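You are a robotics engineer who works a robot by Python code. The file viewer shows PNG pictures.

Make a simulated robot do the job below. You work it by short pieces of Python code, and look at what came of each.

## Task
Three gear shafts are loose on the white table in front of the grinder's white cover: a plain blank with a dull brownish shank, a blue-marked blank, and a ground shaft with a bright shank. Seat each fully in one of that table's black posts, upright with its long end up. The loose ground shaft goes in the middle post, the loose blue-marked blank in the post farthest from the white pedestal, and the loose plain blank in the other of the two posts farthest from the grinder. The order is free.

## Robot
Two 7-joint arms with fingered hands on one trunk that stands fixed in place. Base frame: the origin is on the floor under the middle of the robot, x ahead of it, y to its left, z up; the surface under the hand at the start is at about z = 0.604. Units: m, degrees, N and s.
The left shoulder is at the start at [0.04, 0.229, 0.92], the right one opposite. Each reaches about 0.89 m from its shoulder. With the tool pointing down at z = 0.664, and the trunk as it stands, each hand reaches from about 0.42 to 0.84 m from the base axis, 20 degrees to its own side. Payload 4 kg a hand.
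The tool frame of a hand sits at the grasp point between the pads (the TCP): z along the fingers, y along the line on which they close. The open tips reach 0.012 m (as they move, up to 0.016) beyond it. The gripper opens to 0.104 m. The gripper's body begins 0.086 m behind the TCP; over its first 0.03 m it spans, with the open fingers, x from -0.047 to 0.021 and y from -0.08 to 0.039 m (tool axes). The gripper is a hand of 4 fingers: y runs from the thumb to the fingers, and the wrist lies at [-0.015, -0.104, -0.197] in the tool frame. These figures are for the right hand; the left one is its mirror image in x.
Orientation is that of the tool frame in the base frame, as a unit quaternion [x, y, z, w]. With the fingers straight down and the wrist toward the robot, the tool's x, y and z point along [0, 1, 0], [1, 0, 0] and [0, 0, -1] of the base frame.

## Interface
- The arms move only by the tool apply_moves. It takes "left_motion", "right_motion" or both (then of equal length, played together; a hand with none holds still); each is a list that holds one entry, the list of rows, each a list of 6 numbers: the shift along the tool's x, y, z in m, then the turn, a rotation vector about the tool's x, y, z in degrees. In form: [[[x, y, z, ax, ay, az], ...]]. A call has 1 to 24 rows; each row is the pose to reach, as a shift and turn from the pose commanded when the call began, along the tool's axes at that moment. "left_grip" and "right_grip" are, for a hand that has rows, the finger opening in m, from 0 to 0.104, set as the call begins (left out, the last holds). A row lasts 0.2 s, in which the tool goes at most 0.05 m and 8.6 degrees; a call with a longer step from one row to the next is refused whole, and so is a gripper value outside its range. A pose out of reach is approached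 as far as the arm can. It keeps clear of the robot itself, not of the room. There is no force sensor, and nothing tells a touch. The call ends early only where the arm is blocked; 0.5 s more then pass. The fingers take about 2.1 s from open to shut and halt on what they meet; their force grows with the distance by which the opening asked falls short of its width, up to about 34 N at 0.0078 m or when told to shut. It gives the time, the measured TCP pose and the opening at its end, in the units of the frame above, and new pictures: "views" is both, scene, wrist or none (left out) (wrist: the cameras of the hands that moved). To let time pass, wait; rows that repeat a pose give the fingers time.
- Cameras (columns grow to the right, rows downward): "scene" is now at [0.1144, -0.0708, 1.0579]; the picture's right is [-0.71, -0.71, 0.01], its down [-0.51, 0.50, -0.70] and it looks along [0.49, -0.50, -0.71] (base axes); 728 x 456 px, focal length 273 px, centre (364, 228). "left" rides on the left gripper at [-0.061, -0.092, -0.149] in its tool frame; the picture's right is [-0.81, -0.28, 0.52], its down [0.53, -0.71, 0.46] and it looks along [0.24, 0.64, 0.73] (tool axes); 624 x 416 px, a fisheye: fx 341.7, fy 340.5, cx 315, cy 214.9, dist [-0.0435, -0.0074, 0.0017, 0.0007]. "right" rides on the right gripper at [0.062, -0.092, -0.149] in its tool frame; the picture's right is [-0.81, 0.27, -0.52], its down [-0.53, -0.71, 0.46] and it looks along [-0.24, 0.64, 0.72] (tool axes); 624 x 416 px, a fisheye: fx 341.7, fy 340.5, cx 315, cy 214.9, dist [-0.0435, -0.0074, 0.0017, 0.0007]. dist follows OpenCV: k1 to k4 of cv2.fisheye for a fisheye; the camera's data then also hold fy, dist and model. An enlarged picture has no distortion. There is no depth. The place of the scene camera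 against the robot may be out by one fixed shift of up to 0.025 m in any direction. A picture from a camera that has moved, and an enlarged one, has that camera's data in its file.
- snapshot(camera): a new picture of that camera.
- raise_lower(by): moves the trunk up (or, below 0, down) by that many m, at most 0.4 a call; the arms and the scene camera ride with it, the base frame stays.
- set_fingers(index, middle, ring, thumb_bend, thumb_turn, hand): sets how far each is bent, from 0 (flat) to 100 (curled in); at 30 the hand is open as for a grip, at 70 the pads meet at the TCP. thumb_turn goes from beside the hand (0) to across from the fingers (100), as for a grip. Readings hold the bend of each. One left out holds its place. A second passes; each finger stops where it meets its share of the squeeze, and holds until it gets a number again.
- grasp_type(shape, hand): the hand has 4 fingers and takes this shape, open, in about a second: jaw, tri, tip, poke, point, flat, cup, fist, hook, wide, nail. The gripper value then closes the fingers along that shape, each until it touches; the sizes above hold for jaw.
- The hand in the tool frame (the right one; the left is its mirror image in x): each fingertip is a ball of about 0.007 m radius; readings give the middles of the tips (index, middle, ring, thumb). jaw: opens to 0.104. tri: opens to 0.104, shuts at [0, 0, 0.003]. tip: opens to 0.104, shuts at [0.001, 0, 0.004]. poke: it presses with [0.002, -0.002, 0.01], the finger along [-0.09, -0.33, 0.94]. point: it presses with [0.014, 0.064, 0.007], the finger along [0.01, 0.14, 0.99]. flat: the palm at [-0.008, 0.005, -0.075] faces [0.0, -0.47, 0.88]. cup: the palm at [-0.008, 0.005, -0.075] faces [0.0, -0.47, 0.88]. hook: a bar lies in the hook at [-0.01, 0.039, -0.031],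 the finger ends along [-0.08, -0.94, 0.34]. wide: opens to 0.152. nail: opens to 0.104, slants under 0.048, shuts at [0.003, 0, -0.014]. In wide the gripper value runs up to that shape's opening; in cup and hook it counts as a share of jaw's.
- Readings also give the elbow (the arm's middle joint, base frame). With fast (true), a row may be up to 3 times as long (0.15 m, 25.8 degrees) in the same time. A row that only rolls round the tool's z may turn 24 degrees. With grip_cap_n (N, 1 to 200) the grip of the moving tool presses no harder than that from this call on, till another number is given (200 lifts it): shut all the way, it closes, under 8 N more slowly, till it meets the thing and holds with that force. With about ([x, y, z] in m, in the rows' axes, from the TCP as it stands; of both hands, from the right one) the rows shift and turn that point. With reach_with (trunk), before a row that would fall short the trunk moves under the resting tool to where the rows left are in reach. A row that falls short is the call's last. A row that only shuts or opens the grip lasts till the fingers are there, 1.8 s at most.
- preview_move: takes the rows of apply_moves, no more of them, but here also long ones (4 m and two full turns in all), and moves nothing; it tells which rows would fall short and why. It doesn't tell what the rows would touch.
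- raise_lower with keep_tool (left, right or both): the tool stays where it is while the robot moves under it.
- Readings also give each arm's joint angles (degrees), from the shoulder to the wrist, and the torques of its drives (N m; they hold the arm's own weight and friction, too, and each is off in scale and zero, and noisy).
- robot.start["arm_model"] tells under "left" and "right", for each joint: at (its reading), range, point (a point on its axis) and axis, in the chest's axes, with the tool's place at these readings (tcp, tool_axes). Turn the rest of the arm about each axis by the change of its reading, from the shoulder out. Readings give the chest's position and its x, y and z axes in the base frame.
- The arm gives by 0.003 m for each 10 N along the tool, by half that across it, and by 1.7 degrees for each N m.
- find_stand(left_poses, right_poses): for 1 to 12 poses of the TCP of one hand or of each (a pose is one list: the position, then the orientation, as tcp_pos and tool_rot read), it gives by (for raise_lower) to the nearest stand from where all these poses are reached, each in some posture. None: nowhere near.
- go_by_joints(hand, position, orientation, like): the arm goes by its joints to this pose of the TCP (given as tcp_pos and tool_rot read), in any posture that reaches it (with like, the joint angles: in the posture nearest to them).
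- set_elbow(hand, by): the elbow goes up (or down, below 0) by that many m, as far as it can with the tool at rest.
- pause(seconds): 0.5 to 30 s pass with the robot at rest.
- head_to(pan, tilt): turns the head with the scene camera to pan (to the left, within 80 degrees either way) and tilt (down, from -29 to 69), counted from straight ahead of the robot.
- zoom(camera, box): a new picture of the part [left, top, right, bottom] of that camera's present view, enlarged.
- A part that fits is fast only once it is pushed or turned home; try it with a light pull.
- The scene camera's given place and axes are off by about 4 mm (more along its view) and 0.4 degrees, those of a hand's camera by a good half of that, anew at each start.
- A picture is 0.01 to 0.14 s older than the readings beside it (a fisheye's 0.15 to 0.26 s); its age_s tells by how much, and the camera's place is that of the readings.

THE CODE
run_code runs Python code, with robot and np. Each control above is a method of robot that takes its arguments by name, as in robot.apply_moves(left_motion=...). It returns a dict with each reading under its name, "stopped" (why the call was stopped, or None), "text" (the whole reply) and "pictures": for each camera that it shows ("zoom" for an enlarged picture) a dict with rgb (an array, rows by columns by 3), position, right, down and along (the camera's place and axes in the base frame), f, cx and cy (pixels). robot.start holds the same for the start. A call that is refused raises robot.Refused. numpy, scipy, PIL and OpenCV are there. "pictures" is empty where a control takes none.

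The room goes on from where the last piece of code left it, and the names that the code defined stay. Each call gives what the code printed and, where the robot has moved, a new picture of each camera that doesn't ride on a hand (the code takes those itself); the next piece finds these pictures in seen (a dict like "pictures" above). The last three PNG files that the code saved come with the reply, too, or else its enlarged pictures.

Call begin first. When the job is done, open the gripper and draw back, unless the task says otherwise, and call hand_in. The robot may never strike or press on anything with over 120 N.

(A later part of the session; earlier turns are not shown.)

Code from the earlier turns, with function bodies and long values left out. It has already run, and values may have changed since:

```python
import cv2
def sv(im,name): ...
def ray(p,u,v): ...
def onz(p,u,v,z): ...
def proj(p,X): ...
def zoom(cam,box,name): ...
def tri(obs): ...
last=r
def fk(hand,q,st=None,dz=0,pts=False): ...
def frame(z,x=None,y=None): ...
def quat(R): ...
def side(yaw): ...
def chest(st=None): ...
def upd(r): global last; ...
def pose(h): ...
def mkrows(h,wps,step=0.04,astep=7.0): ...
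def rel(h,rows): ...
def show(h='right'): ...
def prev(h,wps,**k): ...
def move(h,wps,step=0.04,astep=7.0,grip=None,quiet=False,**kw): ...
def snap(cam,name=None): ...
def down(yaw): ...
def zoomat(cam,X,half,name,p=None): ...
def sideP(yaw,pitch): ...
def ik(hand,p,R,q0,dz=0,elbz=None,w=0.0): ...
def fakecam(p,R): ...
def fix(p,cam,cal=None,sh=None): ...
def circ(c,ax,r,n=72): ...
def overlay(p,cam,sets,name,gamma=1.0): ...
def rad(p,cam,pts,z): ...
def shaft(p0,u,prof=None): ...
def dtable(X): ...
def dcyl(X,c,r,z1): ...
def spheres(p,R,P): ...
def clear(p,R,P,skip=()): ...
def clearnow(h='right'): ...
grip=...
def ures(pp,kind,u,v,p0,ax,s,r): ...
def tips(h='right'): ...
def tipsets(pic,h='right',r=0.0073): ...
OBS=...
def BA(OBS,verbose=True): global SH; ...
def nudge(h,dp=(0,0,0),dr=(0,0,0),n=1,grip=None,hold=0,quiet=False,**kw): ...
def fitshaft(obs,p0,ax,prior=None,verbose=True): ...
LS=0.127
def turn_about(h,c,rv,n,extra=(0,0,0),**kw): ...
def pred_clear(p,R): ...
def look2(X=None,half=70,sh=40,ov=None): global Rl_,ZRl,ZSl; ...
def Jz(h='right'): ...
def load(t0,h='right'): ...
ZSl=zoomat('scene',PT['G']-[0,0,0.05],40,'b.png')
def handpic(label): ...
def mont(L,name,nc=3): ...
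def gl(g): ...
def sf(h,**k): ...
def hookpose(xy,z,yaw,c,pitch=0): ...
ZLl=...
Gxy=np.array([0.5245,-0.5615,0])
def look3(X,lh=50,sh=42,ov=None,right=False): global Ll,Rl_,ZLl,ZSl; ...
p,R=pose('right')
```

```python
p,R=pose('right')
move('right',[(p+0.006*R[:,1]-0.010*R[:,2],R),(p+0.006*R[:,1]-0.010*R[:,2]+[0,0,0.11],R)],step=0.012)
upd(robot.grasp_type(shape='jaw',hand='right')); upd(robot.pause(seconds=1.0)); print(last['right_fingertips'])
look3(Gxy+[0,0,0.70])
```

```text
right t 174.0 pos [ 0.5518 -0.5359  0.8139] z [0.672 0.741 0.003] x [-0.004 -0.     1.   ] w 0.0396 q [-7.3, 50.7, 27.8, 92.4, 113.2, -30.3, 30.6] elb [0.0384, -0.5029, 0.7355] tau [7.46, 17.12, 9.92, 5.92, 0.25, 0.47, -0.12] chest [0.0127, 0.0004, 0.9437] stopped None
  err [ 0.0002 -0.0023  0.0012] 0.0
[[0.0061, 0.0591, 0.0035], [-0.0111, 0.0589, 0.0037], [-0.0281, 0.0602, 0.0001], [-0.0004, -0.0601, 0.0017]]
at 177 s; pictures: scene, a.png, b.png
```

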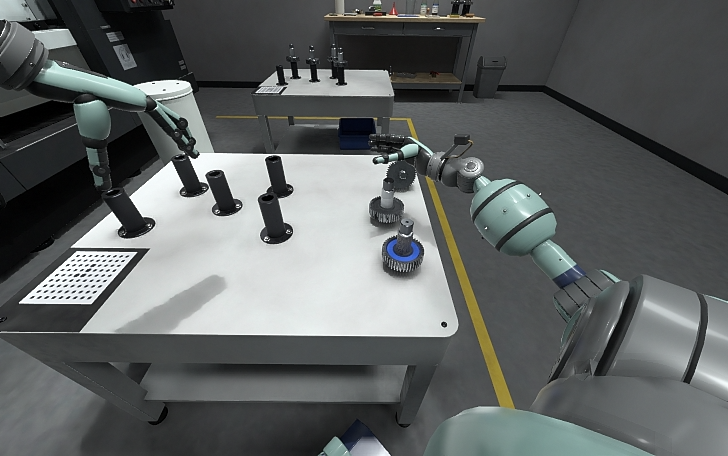

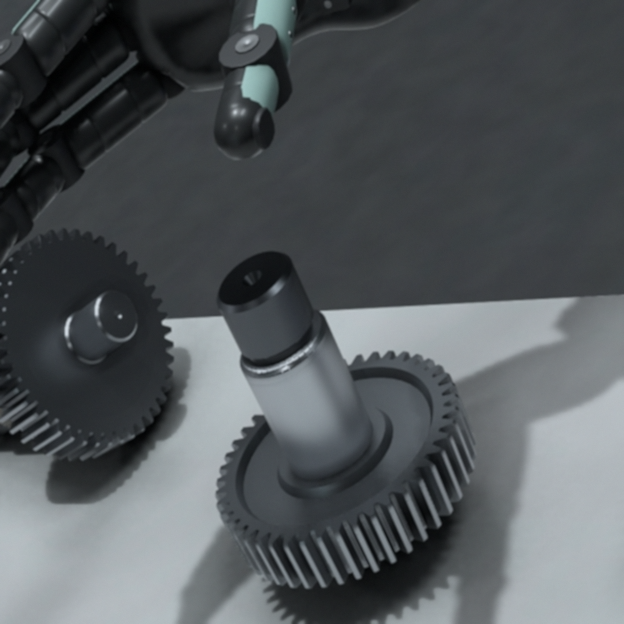

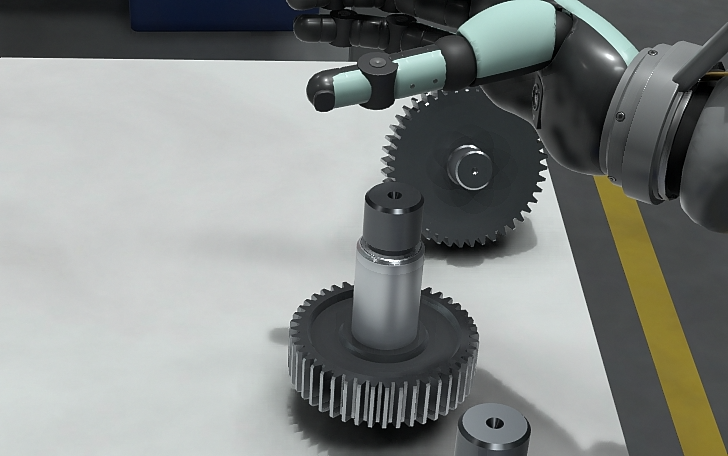

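```python
g=onz(fix(ZSl,'scene'),394,195,0.7298); print(g)
Gxy=np.array([g[0],g[1]+0.0005,0])
move('right',[hookpose(Gxy,0.76,48,(0.002,-0.04))],step=0.015,quiet=True)
move('right',[hookpose(Gxy,0.704,48,(0.002,-0.04))],step=0.01); clearnow()
p,R=pose('right'); c=R.T@(Gxy+[0,0,p[2]]-p); print(c)
nudge('right',(c[1]-0.002)*R[:,1]+(c[2]+0.053)*R[:,2]+[0,0,0.703-p[2]],n=6,hold=1); clearnow()
look3(Gxy+[0,0,0.685],ov=shaft([*Gxy[:2],0.603],[0,0,1]),right=True)
p,R=pose('right'); print(R.T@(Gxy+[0,0,p[2]]-p))
```

```text
[ 0.52419897 -0.56167016  0.7298    ]
right t 182.1 pos [ 0.5472 -0.5305  0.704 ] z [0.672 0.741 0.002] x [ 0.004 -0.006  1.   ] w 0.0969 q [-3.3, 37.8, 27.1, 82.6, 116.5, -37.4, 11.3] elb [0.0505, -0.4498, 0.6831] tau [7.73, 15.0, 6.98, 6.95, 0.55, 0.12, -0.19] chest [0.0126, 0.0005, 0.9442] stopped None
  err [-0.0023 -0.0004  0.    ] 0.46
clear {'table': (0.036, 'hand'), 'blue': (0.044, 'hand')}
[ 8.50616368e-05  3.56116126e-03 -3.81708960e-02]
right t 183.8 pos [ 0.5606 -0.52    0.7035] z [0.672 0.741 0.002] x [ 0.004 -0.006  1.   ] w 0.0969 q [-1.6, 37.5, 25.1, 82.5, 115.3, -36.0, 11.9] elb [0.0582, -0.4457, 0.6772] tau [8.78, 15.53, 6.74, 7.28, 0.47, 0.18, -0.07] chest [0.0127, 0.0005, 0.9442] stopped None
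clear {'table': (0.028, 'fore'), 'blue': (0.036, 'hand')}
[ 9.12098097e-05  6.86962831e-04 -5.49503163e-02]
at 185 s; pictures: scene, c.png, a.png, b.png
```

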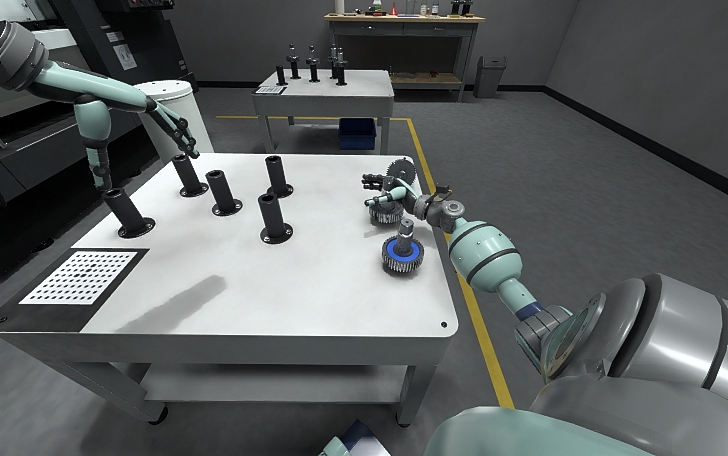

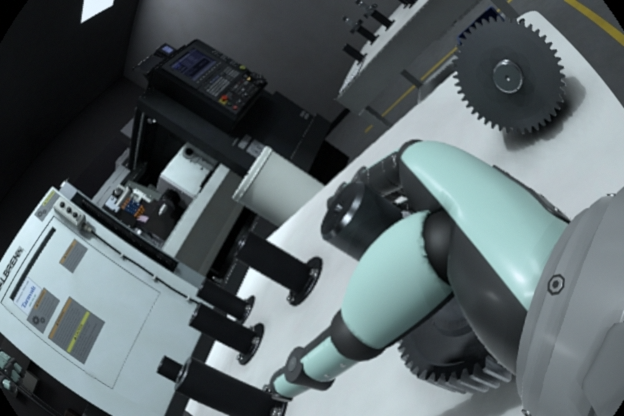

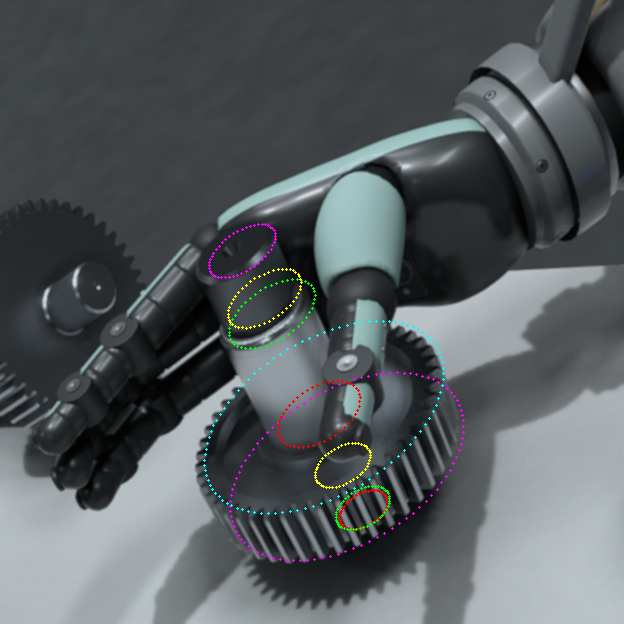

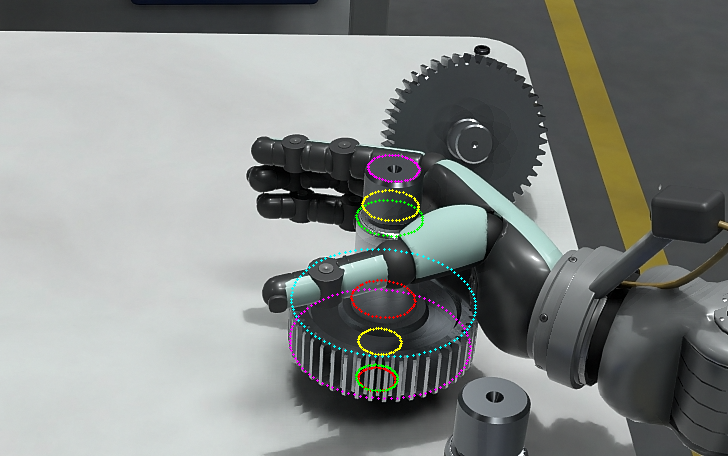

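```python
ZLcal=ZLl
def sfr(**k):
    upd(robot.set_fingers(hand='right',**k)); upd(robot.pause(seconds=0.6)); print(k,last['right_bend'],last['right_fingertips'],last['right_joint torques'])
sfr(index=78,middle=78,ring=78)
sfr(index=86,middle=86,ring=86)
look3(Gxy+[0,0,0.685],ov=shaft([*Gxy[:2],0.603],[0,0,1]),right=True)
```

```text
{'index': 78, 'middle': 78, 'ring': 78} [78.0, 78.0, 78.0, 34.0, 98.0] [[0.0048, -0.0089, -0.009], [-0.0096, -0.0071, -0.0117], [-0.0263, -0.0091, -0.0147], [-0.0004, -0.0601, 0.0017]] [8.53, 15.25, 6.91, 7.16, 0.52, 0.14, -0.1]
{'index': 86, 'middle': 86, 'ring': 86} [86.0, 86.0, 86.0, 33.0, 99.0] [[0.0042, -0.0156, -0.0286], [-0.0106, -0.0136, -0.0307], [-0.024, -0.0165, -0.0333], [0.0003, -0.0601, 0.0013]] [8.53, 15.21, 7.02, 7.07, 0.55, 0.16, -0.07]
at 191 s; pictures: scene, c.png, a.png, b.png
```

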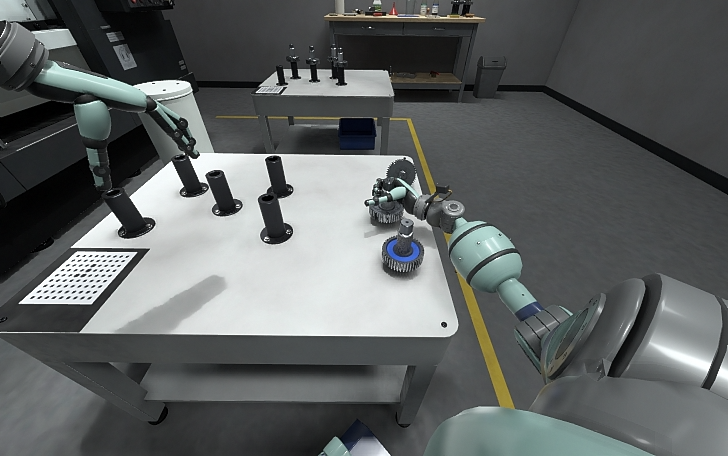

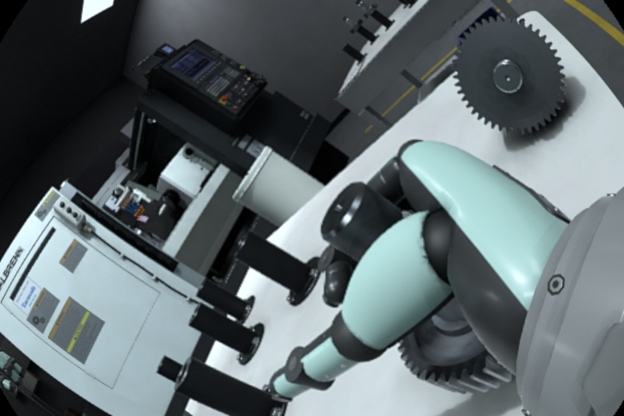

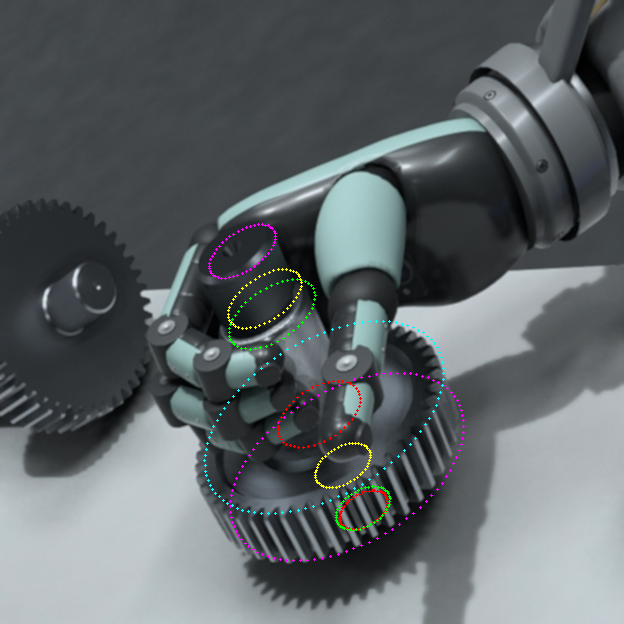

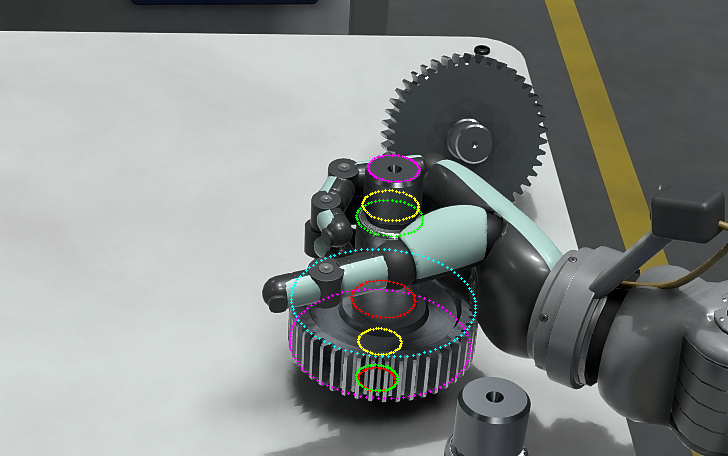

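```python
sfr(index=100,middle=100,ring=100)
upd(robot.pause(seconds=1.0)); print(last['right_bend'],last['right_fingertips'])
look3(Gxy+[0,0,0.685],ov=shaft([*Gxy[:2],0.603],[0,0,1]),right=True); show()
```

```text
{'index': 100, 'middle': 100, 'ring': 100} [96.0, 96.0, 97.0, 33.0, 99.0] [[0.0049, -0.011, -0.0495], [-0.0088, -0.0142, -0.0496], [-0.0232, -0.021, -0.0588], [-0.0001, -0.0598, 0.0009]] [7.06, 15.7, 7.53, 6.07, 0.19, 0.41, -0.22]
[96.0, 96.0, 97.0, 33.0, 99.0] [[0.0049, -0.011, -0.0495], [-0.0088, -0.0142, -0.0496], [-0.0232, -0.021, -0.0588], [-0.0006, -0.0604, 0.0017]]
right t 194.7 pos [ 0.559  -0.5181  0.7034] z [0.673 0.74  0.003] x [ 0.006 -0.01   1.   ] w 0.0562 q [-1.7, 37.5, 24.9, 82.7, 115.2, -35.7, 12.3] elb [0.0582, -0.4457, 0.6772] tau [7.81, 15.01, 7.8, 5.96, 0.22, 0.36, -0.27] chest [0.0126, 0.0007, 0.9442] stopped None
at 195 s; pictures: scene, c.png, a.png, b.png
```

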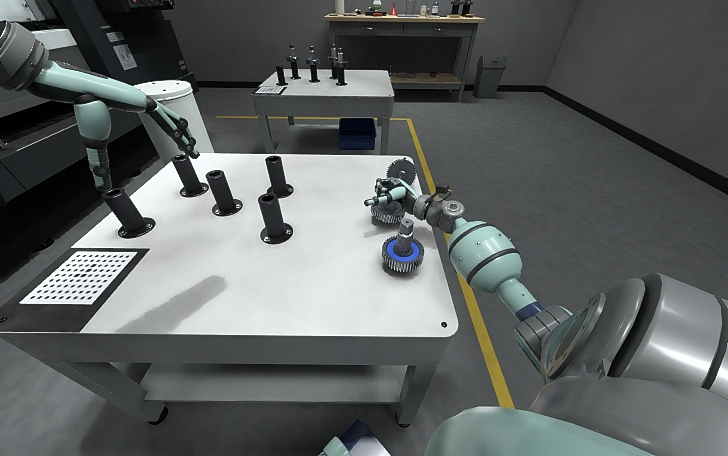

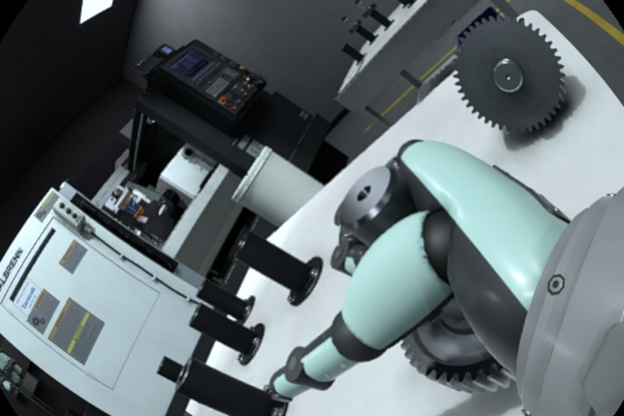

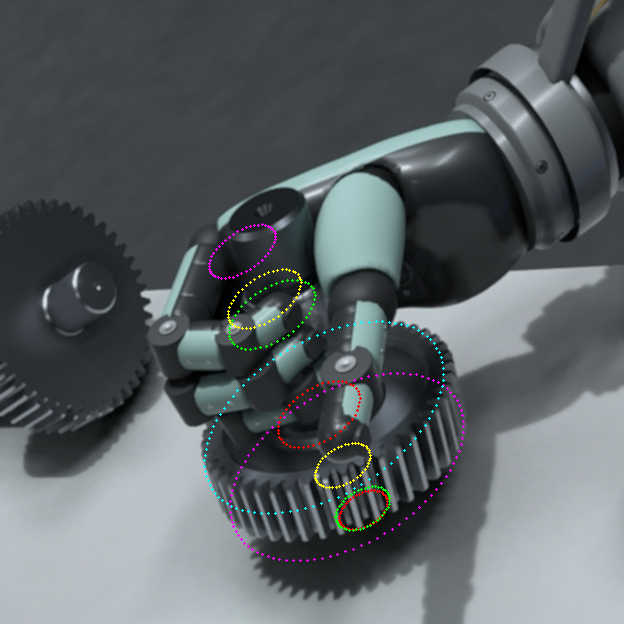

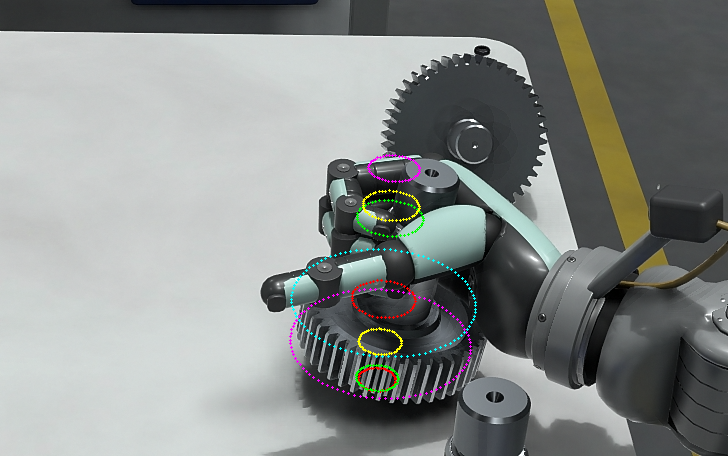

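```python
OBS+=[('G2','left',ZLcal,232,254),('G2','scene',ZSl if False else ZSl,394,169)][:0]
def fit_in_hand(obs,p0,ax):
    P,A=fitshaft(obs,p0,ax); p,R=pose('right')
    print('in tool',(R.T@(P-p)).round(4),(R.T@A).round(3),[ (R.T@(P+A*s-p)).round(4).tolist() for s in (0.051,0.075,0.1,0.127)]); return P,A
print(tri([(fix(Rl_,'right'),364,193),(fix(ZSl,'scene'),432,173)]))
obs=[(Rl_,'right','pt',364,193,LS,0),(ZSl,'scene','pt',432,173,LS,0),(ZSl,'scene','circ',297,330,0.025,0.0465),(ZSl,'scene','circ',400,404,0.025,0.0465),(ZSl,'scene','circ',483,350,0.025,0.0465),(Rl_,'right','circ',404,345,0.051,0.0465),(Rl_,'right','circ',480,391,0.025,0.0465)]
P0,A0=fit_in_hand(obs,[0.524,-0.561,0.604],[-0.1,-0.1,1])
TAU0=np.array([8.53, 15.21, 7.02, 7.07, 0.55, 0.16, -0.07])
for i in range(5):
    nudge('right',(0,0,0.0025),n=2,hold=1,quiet=True); load(TAU0); print(last['right_tcp_pos'],last['right_fingertips'][:3])
look3(Gxy+[0,0,0.685],right=True); show()
```

```text
(array([ 0.5076, -0.5695,  0.7329]), array([0.0011, 0.0011]))
p0 [ 0.5207 -0.5621  0.606 ] axis [-0.102 -0.058  0.993] tilt 6.7 res [-0.5  0.5 -1.5  0.3 -0.1  0.5 -2.8 -2.1 -1.3 -0.   0.4]
in tool [-0.0971  0.0024 -0.0586] [ 0.993 -0.047 -0.108] [[-0.0465, -0.0001, -0.0641], [-0.0227, -0.0012, -0.0667], [0.0022, -0.0024, -0.0694], [0.029, -0.0037, -0.0724]]
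dtau [ 2.07  1.81  3.1   1.92  0.13  0.4  -0.24] Jz [0.507 0.289 0.317 0.382 0.154 0.045 0.035] Fz 5.4
[0.5602, -0.5177, 0.7037] [[0.0049, -0.011, -0.0495], [-0.0088, -0.0142, -0.0496], [-0.0232, -0.021, -0.0588]]
dtau [ 4.8   3.38  5.19  3.21  0.58  0.48 -0.21] Jz [0.507 0.289 0.315 0.383 0.154 0.044 0.035] Fz 10.4
[0.5596, -0.5182, 0.7054] [[0.005, -0.0108, -0.0511], [-0.0088, -0.0142, -0.0496], [-0.0237, -0.0212, -0.0584]]
dtau [ 5.71  3.42  5.43  3.56  0.75  0.41 -0.26] Jz [0.507 0.29  0.317 0.382 0.154 0.045 0.035] Fz 11.5
[0.5615, -0.5198, 0.7099] [[0.0051, -0.0092, -0.0532], [-0.0088, -0.0142, -0.0496], [-0.0237, -0.0212, -0.0584]]
dtau [ 6.06  4.79  6.09  4.22  0.84  0.39 -0.17] Jz [0.506 0.289 0.322 0.379 0.152 0.044 0.035] Fz 13.3
[0.5606, -0.5192, 0.7106] [[0.0051, -0.0092, -0.0532], [-0.0087, -0.0133, -0.05], [-0.0237, -0.0212, -0.0584]]
dtau [ 6.47  4.54  6.12  5.39  1.08  0.27 -0.14] Jz [0.505 0.289 0.324 0.377 0.152 0.045 0.035] Fz 14.3
[0.5587, -0.5199, 0.7131] [[0.0048, -0.0079, -0.0526], [-0.0087, -0.0133, -0.05], [-0.0237, -0.0212, -0.0584]]
right t 199.5 pos [ 0.5587 -0.5199  0.7133] z [0.673 0.74  0.02 ] x [-0.009 -0.019  1.   ] w 0.0603 q [-2.3, 38.1, 25.1, 83.9, 116.6, -34.9, 12.6] elb [0.0581, -0.4542, 0.6819] tau [15.18, 20.1, 13.11, 12.54, 1.57, 0.54, -0.16] chest [0.0141, -0.0011, 0.9445] stopped None
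at 200 s; pictures: scene, a.png, b.png, c.png
```

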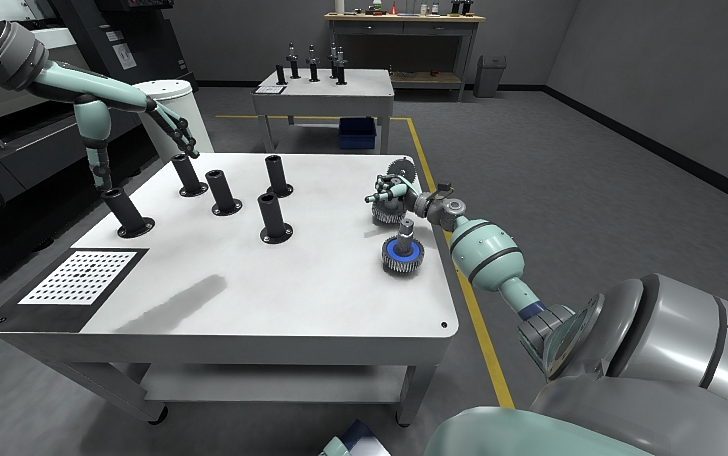

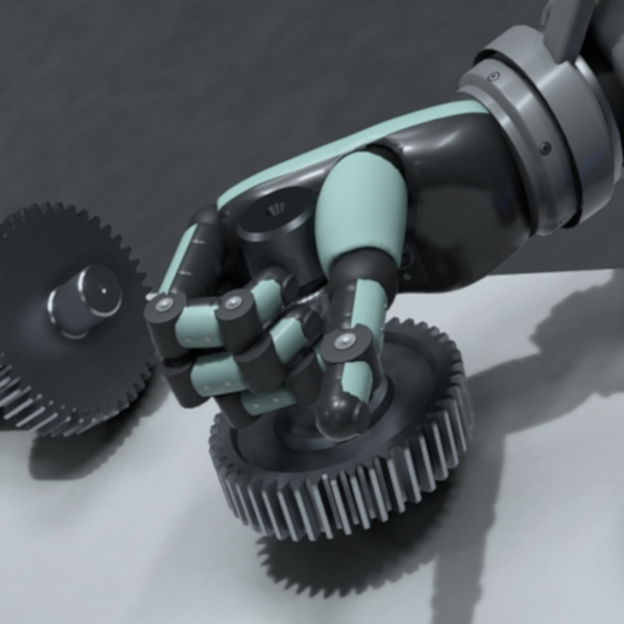

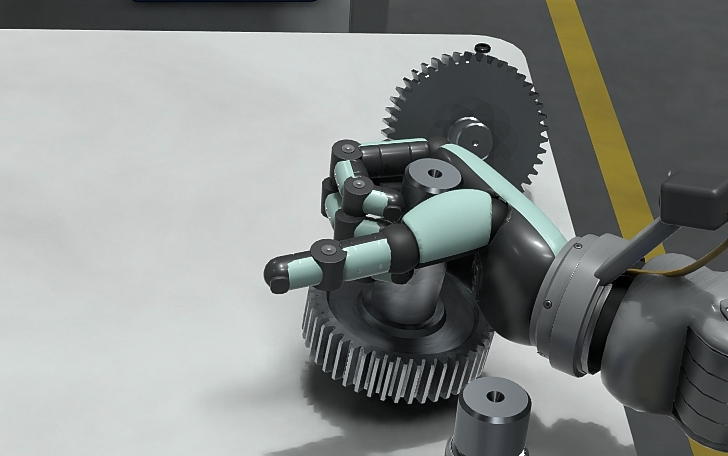

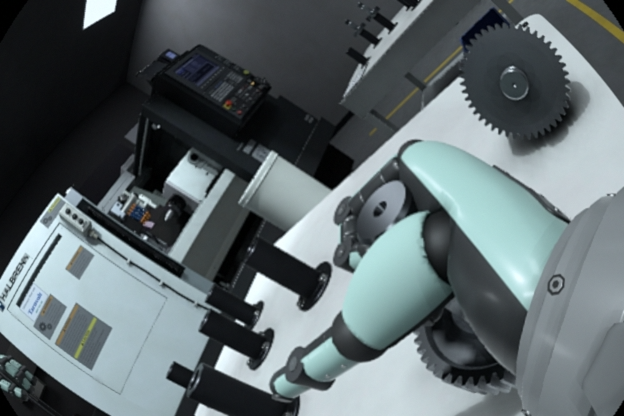

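```python
nudge('right',(0,0,-0.004),n=2,hold=1,quiet=True)
sfr(index=92,middle=92,ring=92)
sfr(index=88,middle=88,ring=88)
sfr(index=70,middle=70,ring=70)
grip('right',0.09,2)
p,R=pose('right')
nudge('right',-0.052*R[:,2]+[0,0,-0.008],n=8,hold=1); clearnow()
look3(Gxy+[0,0,0.685],right=True)
```

```text
{'index': 92, 'middle': 92, 'ring': 92} [92.0, 92.0, 91.0, 33.0, 99.0] [[0.0038, -0.0131, -0.043], [-0.009, -0.0153, -0.0429], [-0.0231, -0.0215, -0.044], [-0.0002, -0.0605, 0.0011]] [8.35, 14.7, 7.74, 6.47, 0.59, 0.08, -0.17]
{'index': 88, 'middle': 88, 'ring': 88} [88.0, 88.0, 84.0, 33.0, 99.0] [[0.0033, -0.0174, -0.0337], [-0.0097, -0.014, -0.0344], [-0.0252, -0.0176, -0.0279], [-0.0002, -0.0605, 0.0011]] [7.9, 15.24, 7.71, 7.49, 0.45, 0.17, -0.05]
{'index': 70, 'middle': 70, 'ring': 70} [74.0, 70.0, 70.0, 34.0, 98.0] [[0.0045, -0.002, -0.0018], [-0.0108, 0.007, 0.0041], [-0.028, 0.0073, 0.0003], [-0.0002, -0.0602, 0.0009]] [8.74, 15.32, 7.68, 6.82, 0.51, 0.18, -0.07]
w 0.0913 [35.0, 35.0, 35.0, 35.0, 98.0] [[0.0055, 0.0521, 0.0046], [-0.0106, 0.052, 0.0036], [-0.0279, 0.0531, -0.0009], [-0.0001, -0.0525, 0.0037]] None
right t 209.6 pos [ 0.5243 -0.5572  0.7034] z [ 0.672  0.741 -0.006] x [0.007 0.002 1.   ] w 0.0911 q [-5.3, 38.7, 31.4, 80.1, 119.2, -41.8, 8.8] elb [0.0402, -0.4585, 0.6841] tau [6.69, 15.75, 7.42, 7.17, 0.51, 0.2, -0.1] chest [0.012, 0.0008, 0.945] stopped None
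clear {'table': (0.039, 'hand'), 'blue': (0.07, 'hand')}
at 210 s; pictures: scene, a.png, b.png, c.png
```

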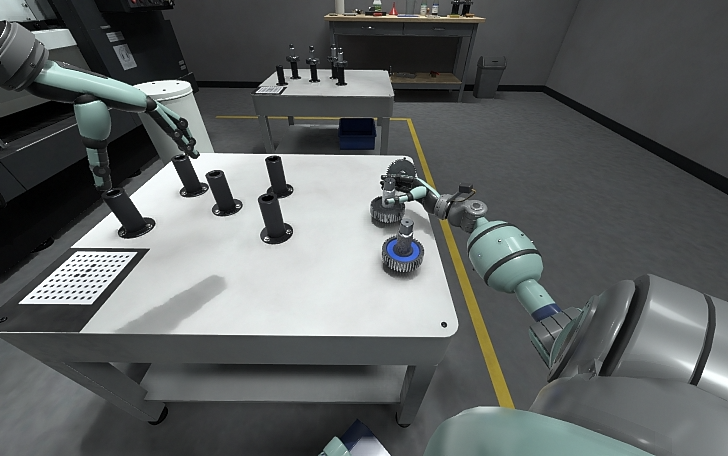

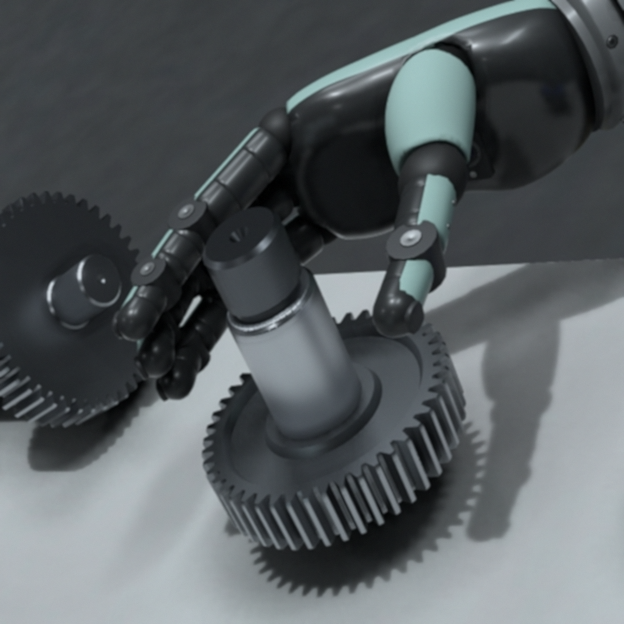

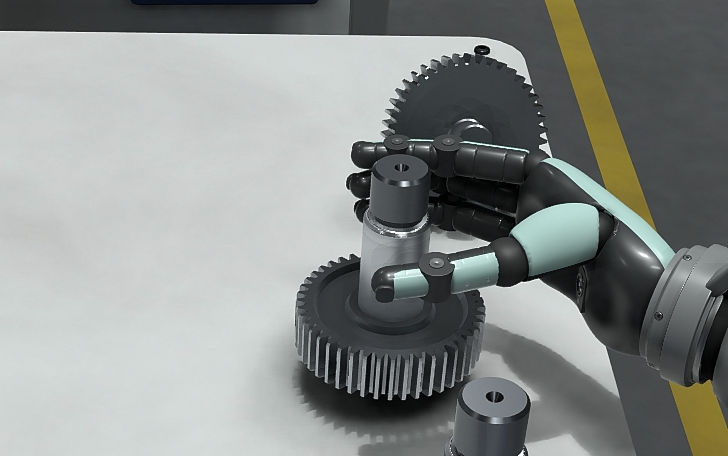

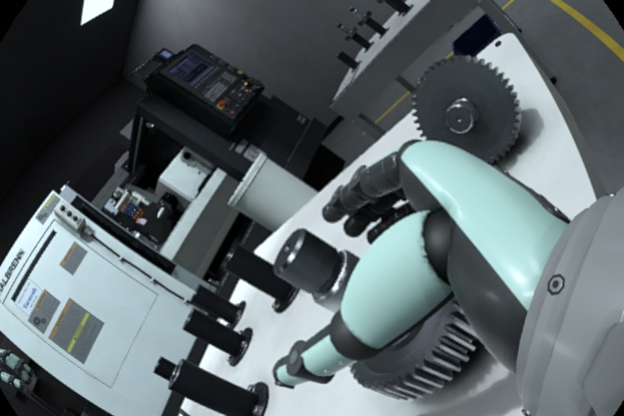

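```python
g=onz(fix(ZSl,'scene'),402,167,0.7298); print(g, tri([(fix(Rl_,'right'),292,251),(fix(ZSl,'scene'),402,167)]))
p,R=pose('right'); Gxy=np.array([g[0]-0.0005,g[1]+0.0005,0]); c=R.T@(Gxy+[0,0,p[2]]-p); print(c)
nudge('right',(c[1]-0.0)*R[:,1]+(c[2]-0.002)*R[:,2]+[0,0,0.693-p[2]],n=5,hold=1); clearnow()
grip('right',0.04,3)
look3(Gxy+[0,0,0.685]); Rl_=snap('right'); p,R=pose('right'); ZRl=zoomat('right',p+R@np.array([0.005,0,0.0]),70,'c.png',Rl_); show()
```

```text
[ 0.52267891 -0.56571376  0.7298    ] (array([ 0.5216, -0.5644,  0.7296]), array([0.0011, 0.0011]))
[-2.69765308e-05  3.95279749e-03 -7.36834911e-03]
right t 211.3 pos [ 0.5216 -0.5684  0.6941] z [ 0.672  0.741 -0.006] x [0.007 0.002 1.   ] w 0.0911 q [-4.0, 38.3, 32.1, 76.7, 120.1, -44.3, 6.1] elb [0.047, -0.4553, 0.6815] tau [7.72, 16.85, 6.57, 7.02, 0.69, 0.09, -0.15] chest [0.0119, 0.0008, 0.945] stopped None
clear {'table': (0.033, 'hand'), 'blue': (0.078, 'hand')}
w 0.0393 [54.0, 55.0, 54.0, 55.0, 100.0] [[0.0069, 0.0255, 0.0043], [-0.0115, 0.0269, 0.0041], [-0.0285, 0.0292, 0.0], [-0.0003, -0.0285, 0.0035]] None
right t 213.7 pos [ 0.5204 -0.5679  0.6931] z [ 0.672  0.741 -0.006] x [0.007 0.002 1.   ] w 0.0395 q [-4.1, 38.3, 32.1, 76.7, 120.1, -44.4, 6.1] elb [0.047, -0.4553, 0.6815] tau [7.08, 16.1, 6.76, 6.83, 0.6, 0.14, -0.06] chest [0.012, 0.0009, 0.945] stopped None
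at 214 s; pictures: scene, a.png, b.png, c.png
```

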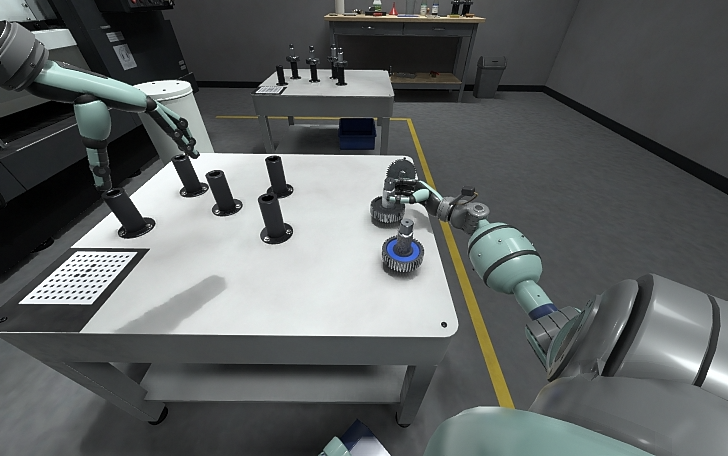

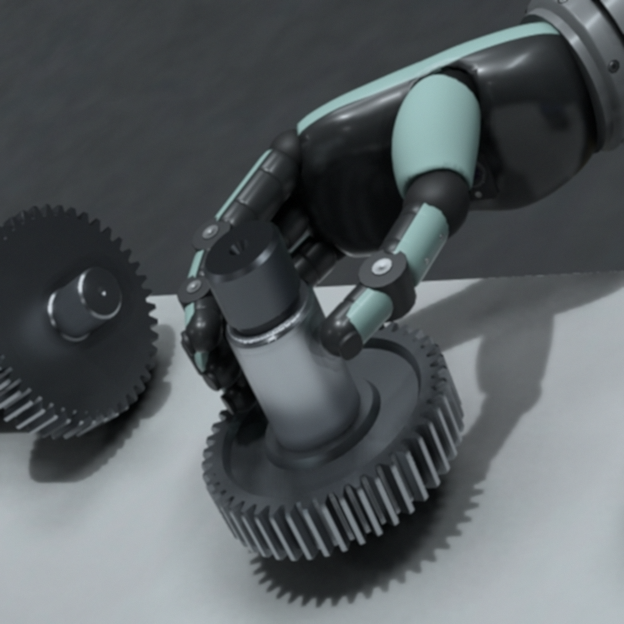

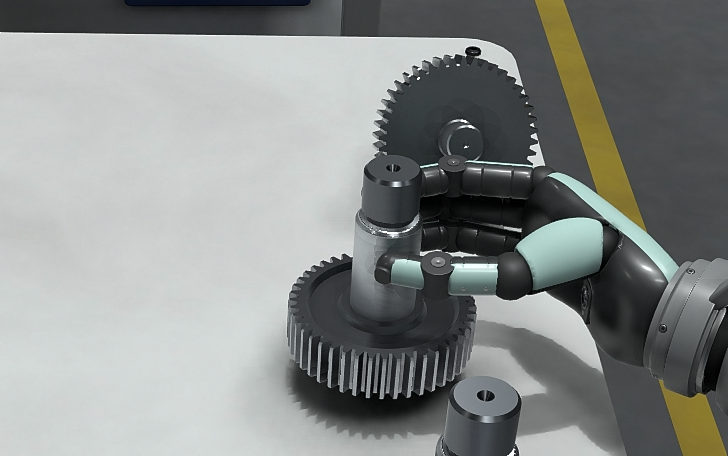

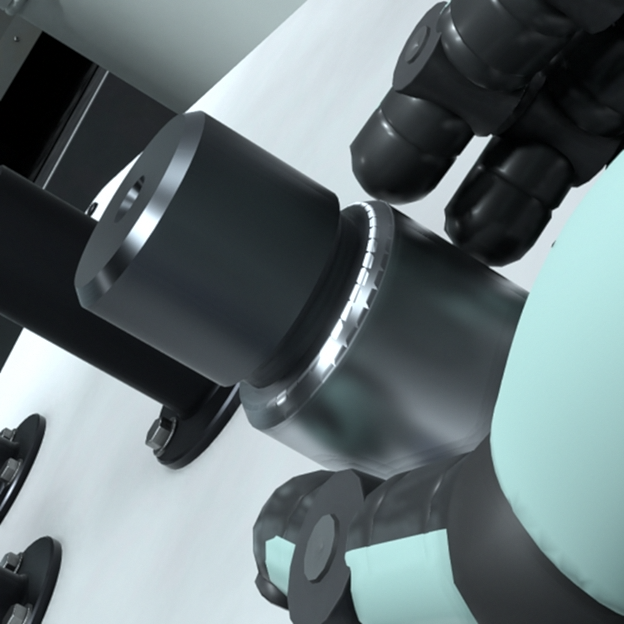

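```python
obs=[(ZRl,'right','pt',130,198,LS,0),(ZRl,'right','sil',150,341,0,0.0137),(ZRl,'right','sil',270,154,0,0.0137),(ZRl,'right','sil',290,451,0,0.0165),(ZRl,'right','sil',460,246,0,0.0165),(ZSl,'scene','pt',393,168,LS,0)]
P1,A1=fitshaft(obs,[0.522,-0.565,0.603],[0,0,1],prior=lambda P,A:[A[0]*0.3,A[1]*0.3])
p,R=pose('right'); print(R.T@(P1+A1*0.09-p))
overlay(ZRl,'right',tipsets(ZRl)+shaft(P1,A1),'a.png',0.7); overlay(ZSl,'scene',tipsets(ZSl)+shaft(P1,A1),'b.png',0.7)
```

```text
p0 [ 0.5213 -0.5636  0.6039] axis [ 0. -0.  1.] tilt 0.0 res [-0.   0.  -0.  -0.2 -0.1  0.2  0.1  0.  -0.   0.   0.  -0. ]
[ 0.00086078 -0.00222036  0.00382313]
at 214 s; pictures: a.png, b.png
```

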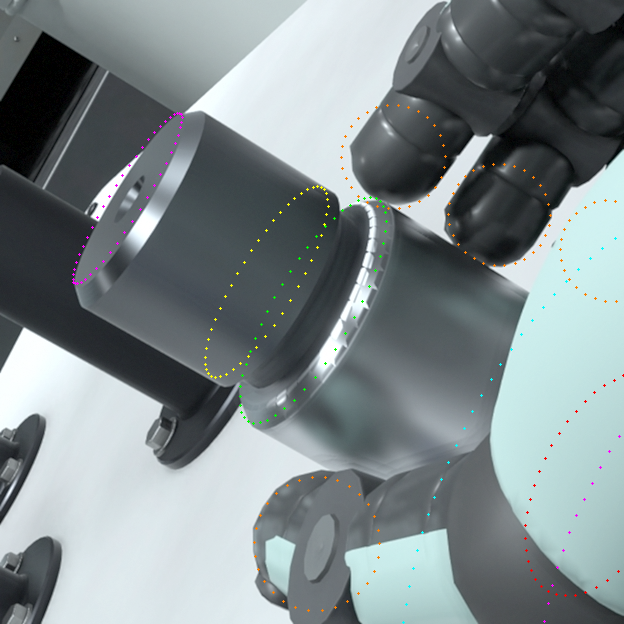

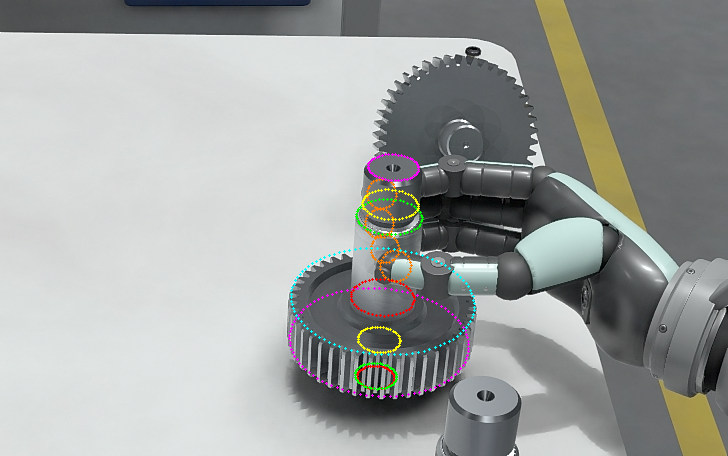

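```python
nudge('right',-0.002*R[:,1]+0.002*R[:,2],n=2,hold=1)
TAU0=np.array(last['right_joint torques'])
grip('right',0.028,3); upd(robot.pause(seconds=0.5)); print(last['right_gripper_width'],last['right_fingertips'])
grip('right',0.018,3); upd(robot.pause(seconds=0.5)); print(last['right_gripper_width'],last['right_fingertips'])
def look4(X=None,half=70):
    global Rl_,ZRl
    look3(Gxy+[0,0,0.685] if X is None else X); Rl_=snap('right'); p,R=pose('right'); ZRl=zoomat('right',p+R@np.array([0.005,0,0.0]),half,'c.png',Rl_); show(); print(last['right_fingertips'])
look4()
```

```text
right t 214.7 pos [ 0.5197 -0.5651  0.6952] z [ 0.672  0.741 -0.006] x [0.007 0.002 1.   ] w 0.0395 q [-4.3, 38.1, 32.0, 77.3, 119.9, -44.0, 6.4] elb [0.0471, -0.4519, 0.6807] tau [7.52, 15.97, 6.95, 6.76, 0.63, 0.06, -0.13] chest [0.012, 0.0008, 0.945] stopped None
w 0.0302 [60.0, 60.0, 60.0, 58.0, 100.0] [[0.0067, 0.0202, 0.0032], [-0.0112, 0.0208, 0.0036], [-0.0284, 0.0213, 0.0004], [-0.0002, -0.0226, 0.003]] None
0.0303 [[0.0057, 0.02, 0.0043], [-0.0112, 0.0208, 0.0036], [-0.0284, 0.0213, 0.0004], [-0.0002, -0.0226, 0.003]]
w 0.0239 [60.0, 60.0, 60.0, 58.0, 100.0] [[0.0046, 0.0203, 0.0043], [-0.0113, 0.0198, 0.0044], [-0.0273, 0.0216, -0.0004], [-0.0008, -0.0206, 0.0017]] None
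0.0235 [[0.0046, 0.0203, 0.0043], [-0.0113, 0.0198, 0.0044], [-0.0285, 0.0213, 0.0003], [-0.0008, -0.0206, 0.0017]]
right t 219.0 pos [ 0.5223 -0.5656  0.6946] z [ 0.672  0.741 -0.004] x [0.003 0.003 1.   ] w 0.0241 q [-4.2, 38.0, 32.1, 77.3, 119.9, -44.0, 6.2] elb [0.0449, -0.4537, 0.6798] tau [6.82, 16.89, 7.57, 6.4, 0.61, 0.21, 0.02] chest [0.012, 0.001, 0.945] stopped None
[[0.0046, 0.0203, 0.0043], [-0.0118, 0.0203, 0.0037], [-0.0285, 0.0213, 0.0003], [-0.0008, -0.0206, 0.0017]]
at 219 s; pictures: scene, a.png, b.png, c.png
```

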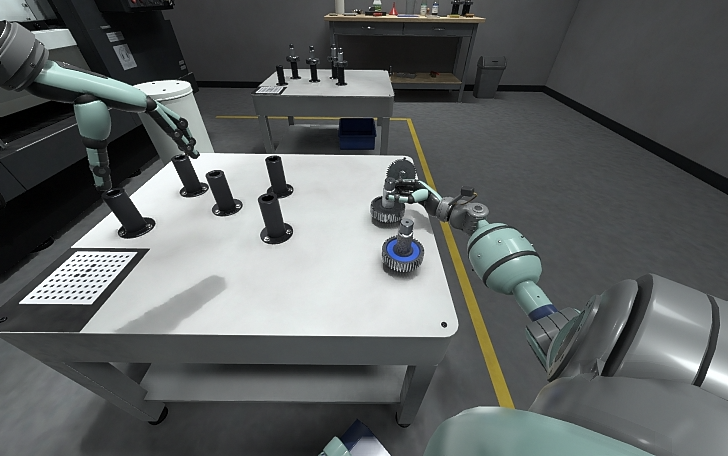

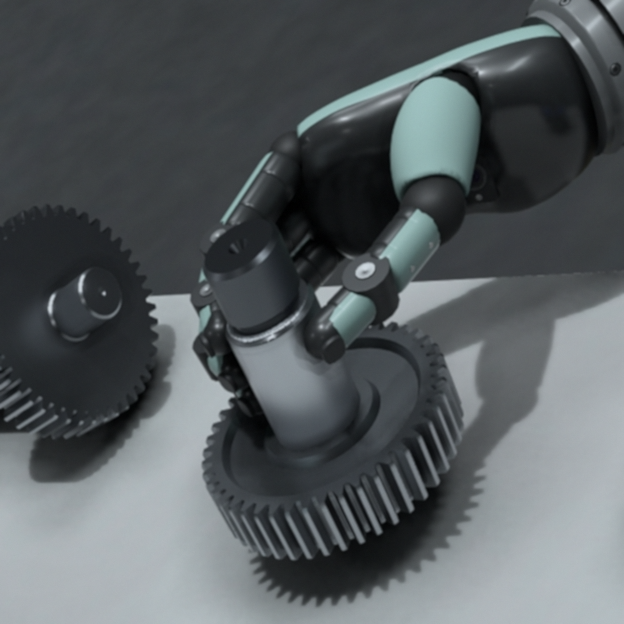

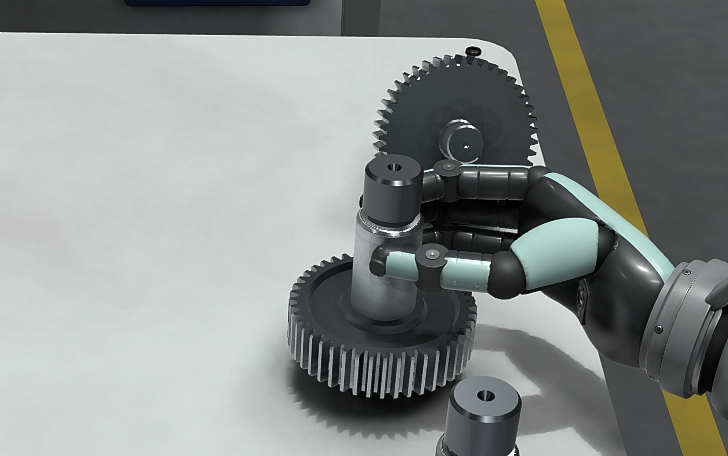

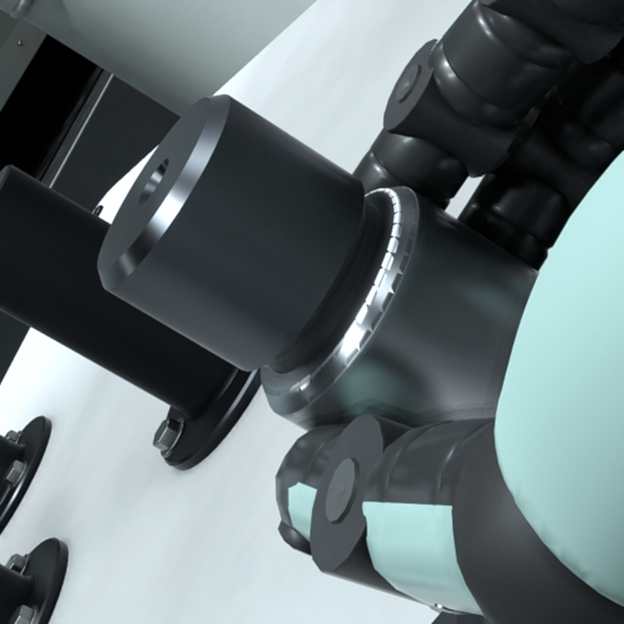

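```python
def track(ref,cur,box):
    x0,y0,x1,y1=box; a=cv2.cvtColor(ref['rgb'],cv2.COLOR_RGB2GRAY)[y0:y1,x0:x1]; b=cv2.cvtColor(cur['rgb'],cv2.COLOR_RGB2GRAY)
    m=cv2.matchTemplate(b,a,cv2.TM_CCOEFF_NORMED); _,mx,_,loc=cv2.minMaxLoc(m); return loc[0]-x0,loc[1]-y0,round(mx,2)
def zr(half=70):
    p,R=pose('right'); return zoomat('right',p+R@np.array([0.005,0,0.0]),half,'t.png')
ZRa=ZRl; ZSa=ZSl
for i in range(4):
    nudge('right',(0,0,0.002),n=2,hold=1,quiet=True); upd(robot.pause(seconds=0.5)); load(TAU0)
    Z=zr(); print(last['right_tcp_pos'],last['right_gripper_width'],last['right_fingertips'],'slip px',track(ZRa,Z,(125,140,200,230)))
    if last['right_gripper_width']<0.02: break
look4()
```

```text
dtau [2.   2.95 2.79 2.   0.81 0.23 0.36] Jz [0.468 0.335 0.313 0.363 0.178 0.025 0.035] Fz 6.2
[0.5212, -0.5658, 0.6944] 0.0241 [[0.0046, 0.0203, 0.0043], [-0.0118, 0.0203, 0.0037], [-0.0285, 0.0213, 0.0003], [-0.0005, -0.0206, 0.0023]] slip px (-3, -2, 0.83)
dtau [4.5  4.18 4.53 3.96 1.54 0.29 0.42] Jz [0.468 0.335 0.314 0.363 0.177 0.026 0.035] Fz 11.2
[0.5216, -0.5663, 0.6949] 0.0241 [[0.0046, 0.0203, 0.0043], [-0.0118, 0.0203, 0.0037], [-0.0285, 0.0213, 0.0003], [-0.0005, -0.0206, 0.0023]] slip px (25, -34, 0.7)
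dtau [5.6  4.85 5.39 4.91 1.91 0.31 0.54] Jz [0.467 0.334 0.316 0.362 0.177 0.027 0.035] Fz 13.6
[0.5212, -0.5648, 0.6959] 0.0236 [[0.0046, 0.0203, 0.0043], [-0.0118, 0.0203, 0.0037], [-0.0285, 0.0213, 0.0003], [-0.0022, -0.021, 0.0017]] slip px (194, 136, 0.61)
dtau [6.71 5.18 5.94 6.27 2.22 0.31 0.69] Jz [0.467 0.334 0.317 0.362 0.176 0.028 0.035] Fz 15.9
[0.5214, -0.5654, 0.6992] 0.0236 [[0.0046, 0.0203, 0.0043], [-0.0118, 0.0203, 0.0037], [-0.0285, 0.0213, 0.0003], [-0.003, -0.0218, 0.0019]] slip px (217, 141, 0.62)
right t 224.5 pos [ 0.52   -0.5665  0.7072] z [ 0.673  0.74  -0.001] x [-0.001  0.003  1.   ] w 0.0182 q [-4.9, 38.8, 32.6, 78.8, 119.8, -43.4, 7.9] elb [0.0437, -0.4598, 0.6887] tau [6.76, 15.55, 5.63, 7.32, 0.49, 0.09, -0.07] chest [0.0115, 0.0006, 0.9443] stopped None
[[0.0043, 0.0092, 0.0011], [-0.0117, 0.0106, 0.0006], [-0.0273, 0.0152, -0.0015], [0.0045, 0.0001, -0.0042]]
at 225 s; pictures: scene, a.png, b.png, c.png
```

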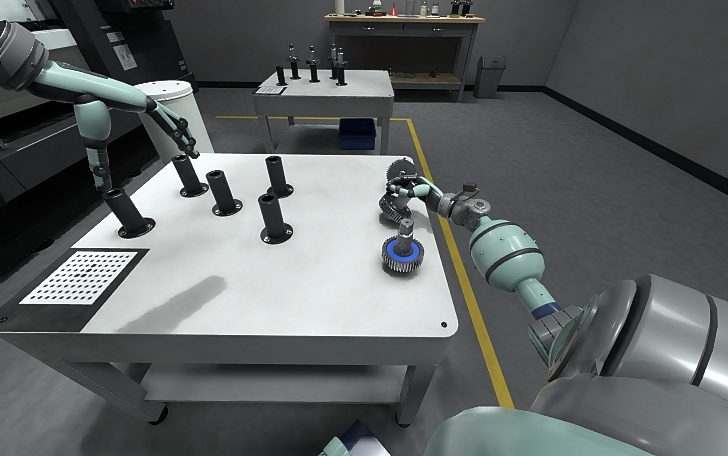

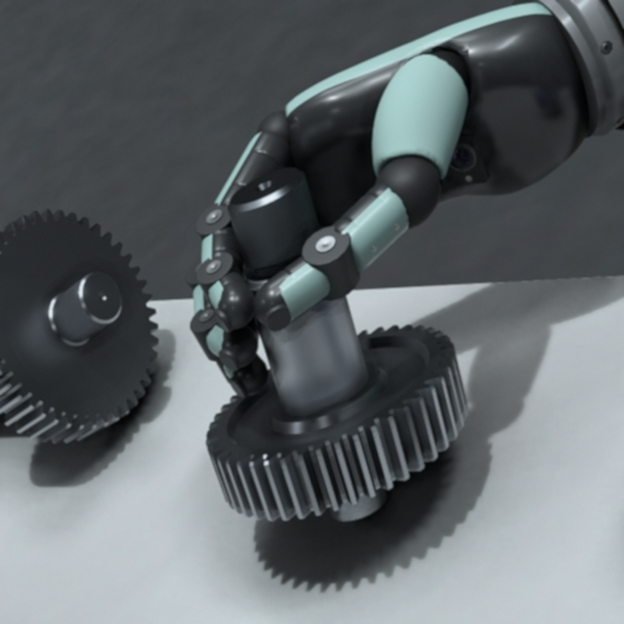

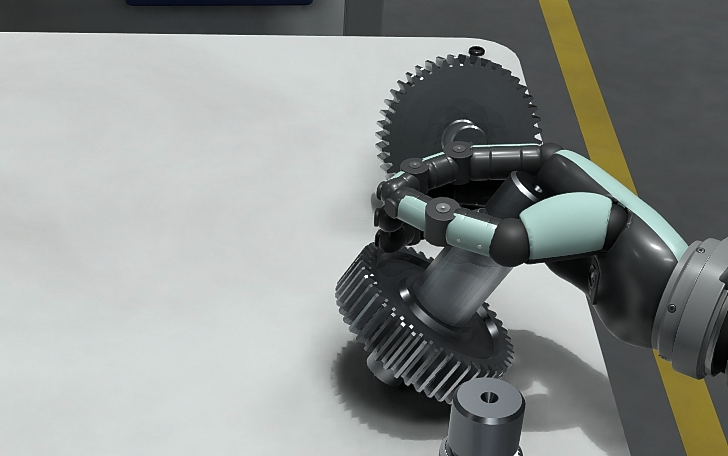

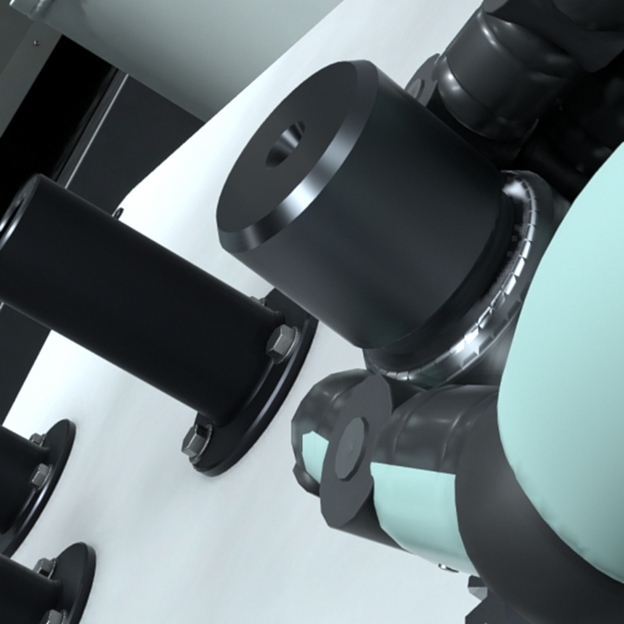

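```python
look3(Gxy+[0,0,0.675],right=True); show(); print(last['right_fingertips'])
```

```text
right t 225.1 pos [ 0.5203 -0.5664  0.7067] z [ 0.674  0.739 -0.004] x [0.001 0.005 1.   ] w 0.0164 q [-5.0, 39.0, 32.5, 78.9, 119.6, -43.3, 8.1] elb [0.0425, -0.457, 0.6885] tau [6.77, 14.76, 4.25, 6.59, 0.28, -0.15, -0.21] chest [0.0119, 0.0006, 0.9442] stopped None
[[0.0061, 0.0156, 0.004], [-0.0119, 0.0158, 0.0037], [-0.027, 0.0159, 0.0006], [-0.0024, -0.0245, 0.0048]]
at 225 s; pictures: scene, a.png, b.png, c.png
```

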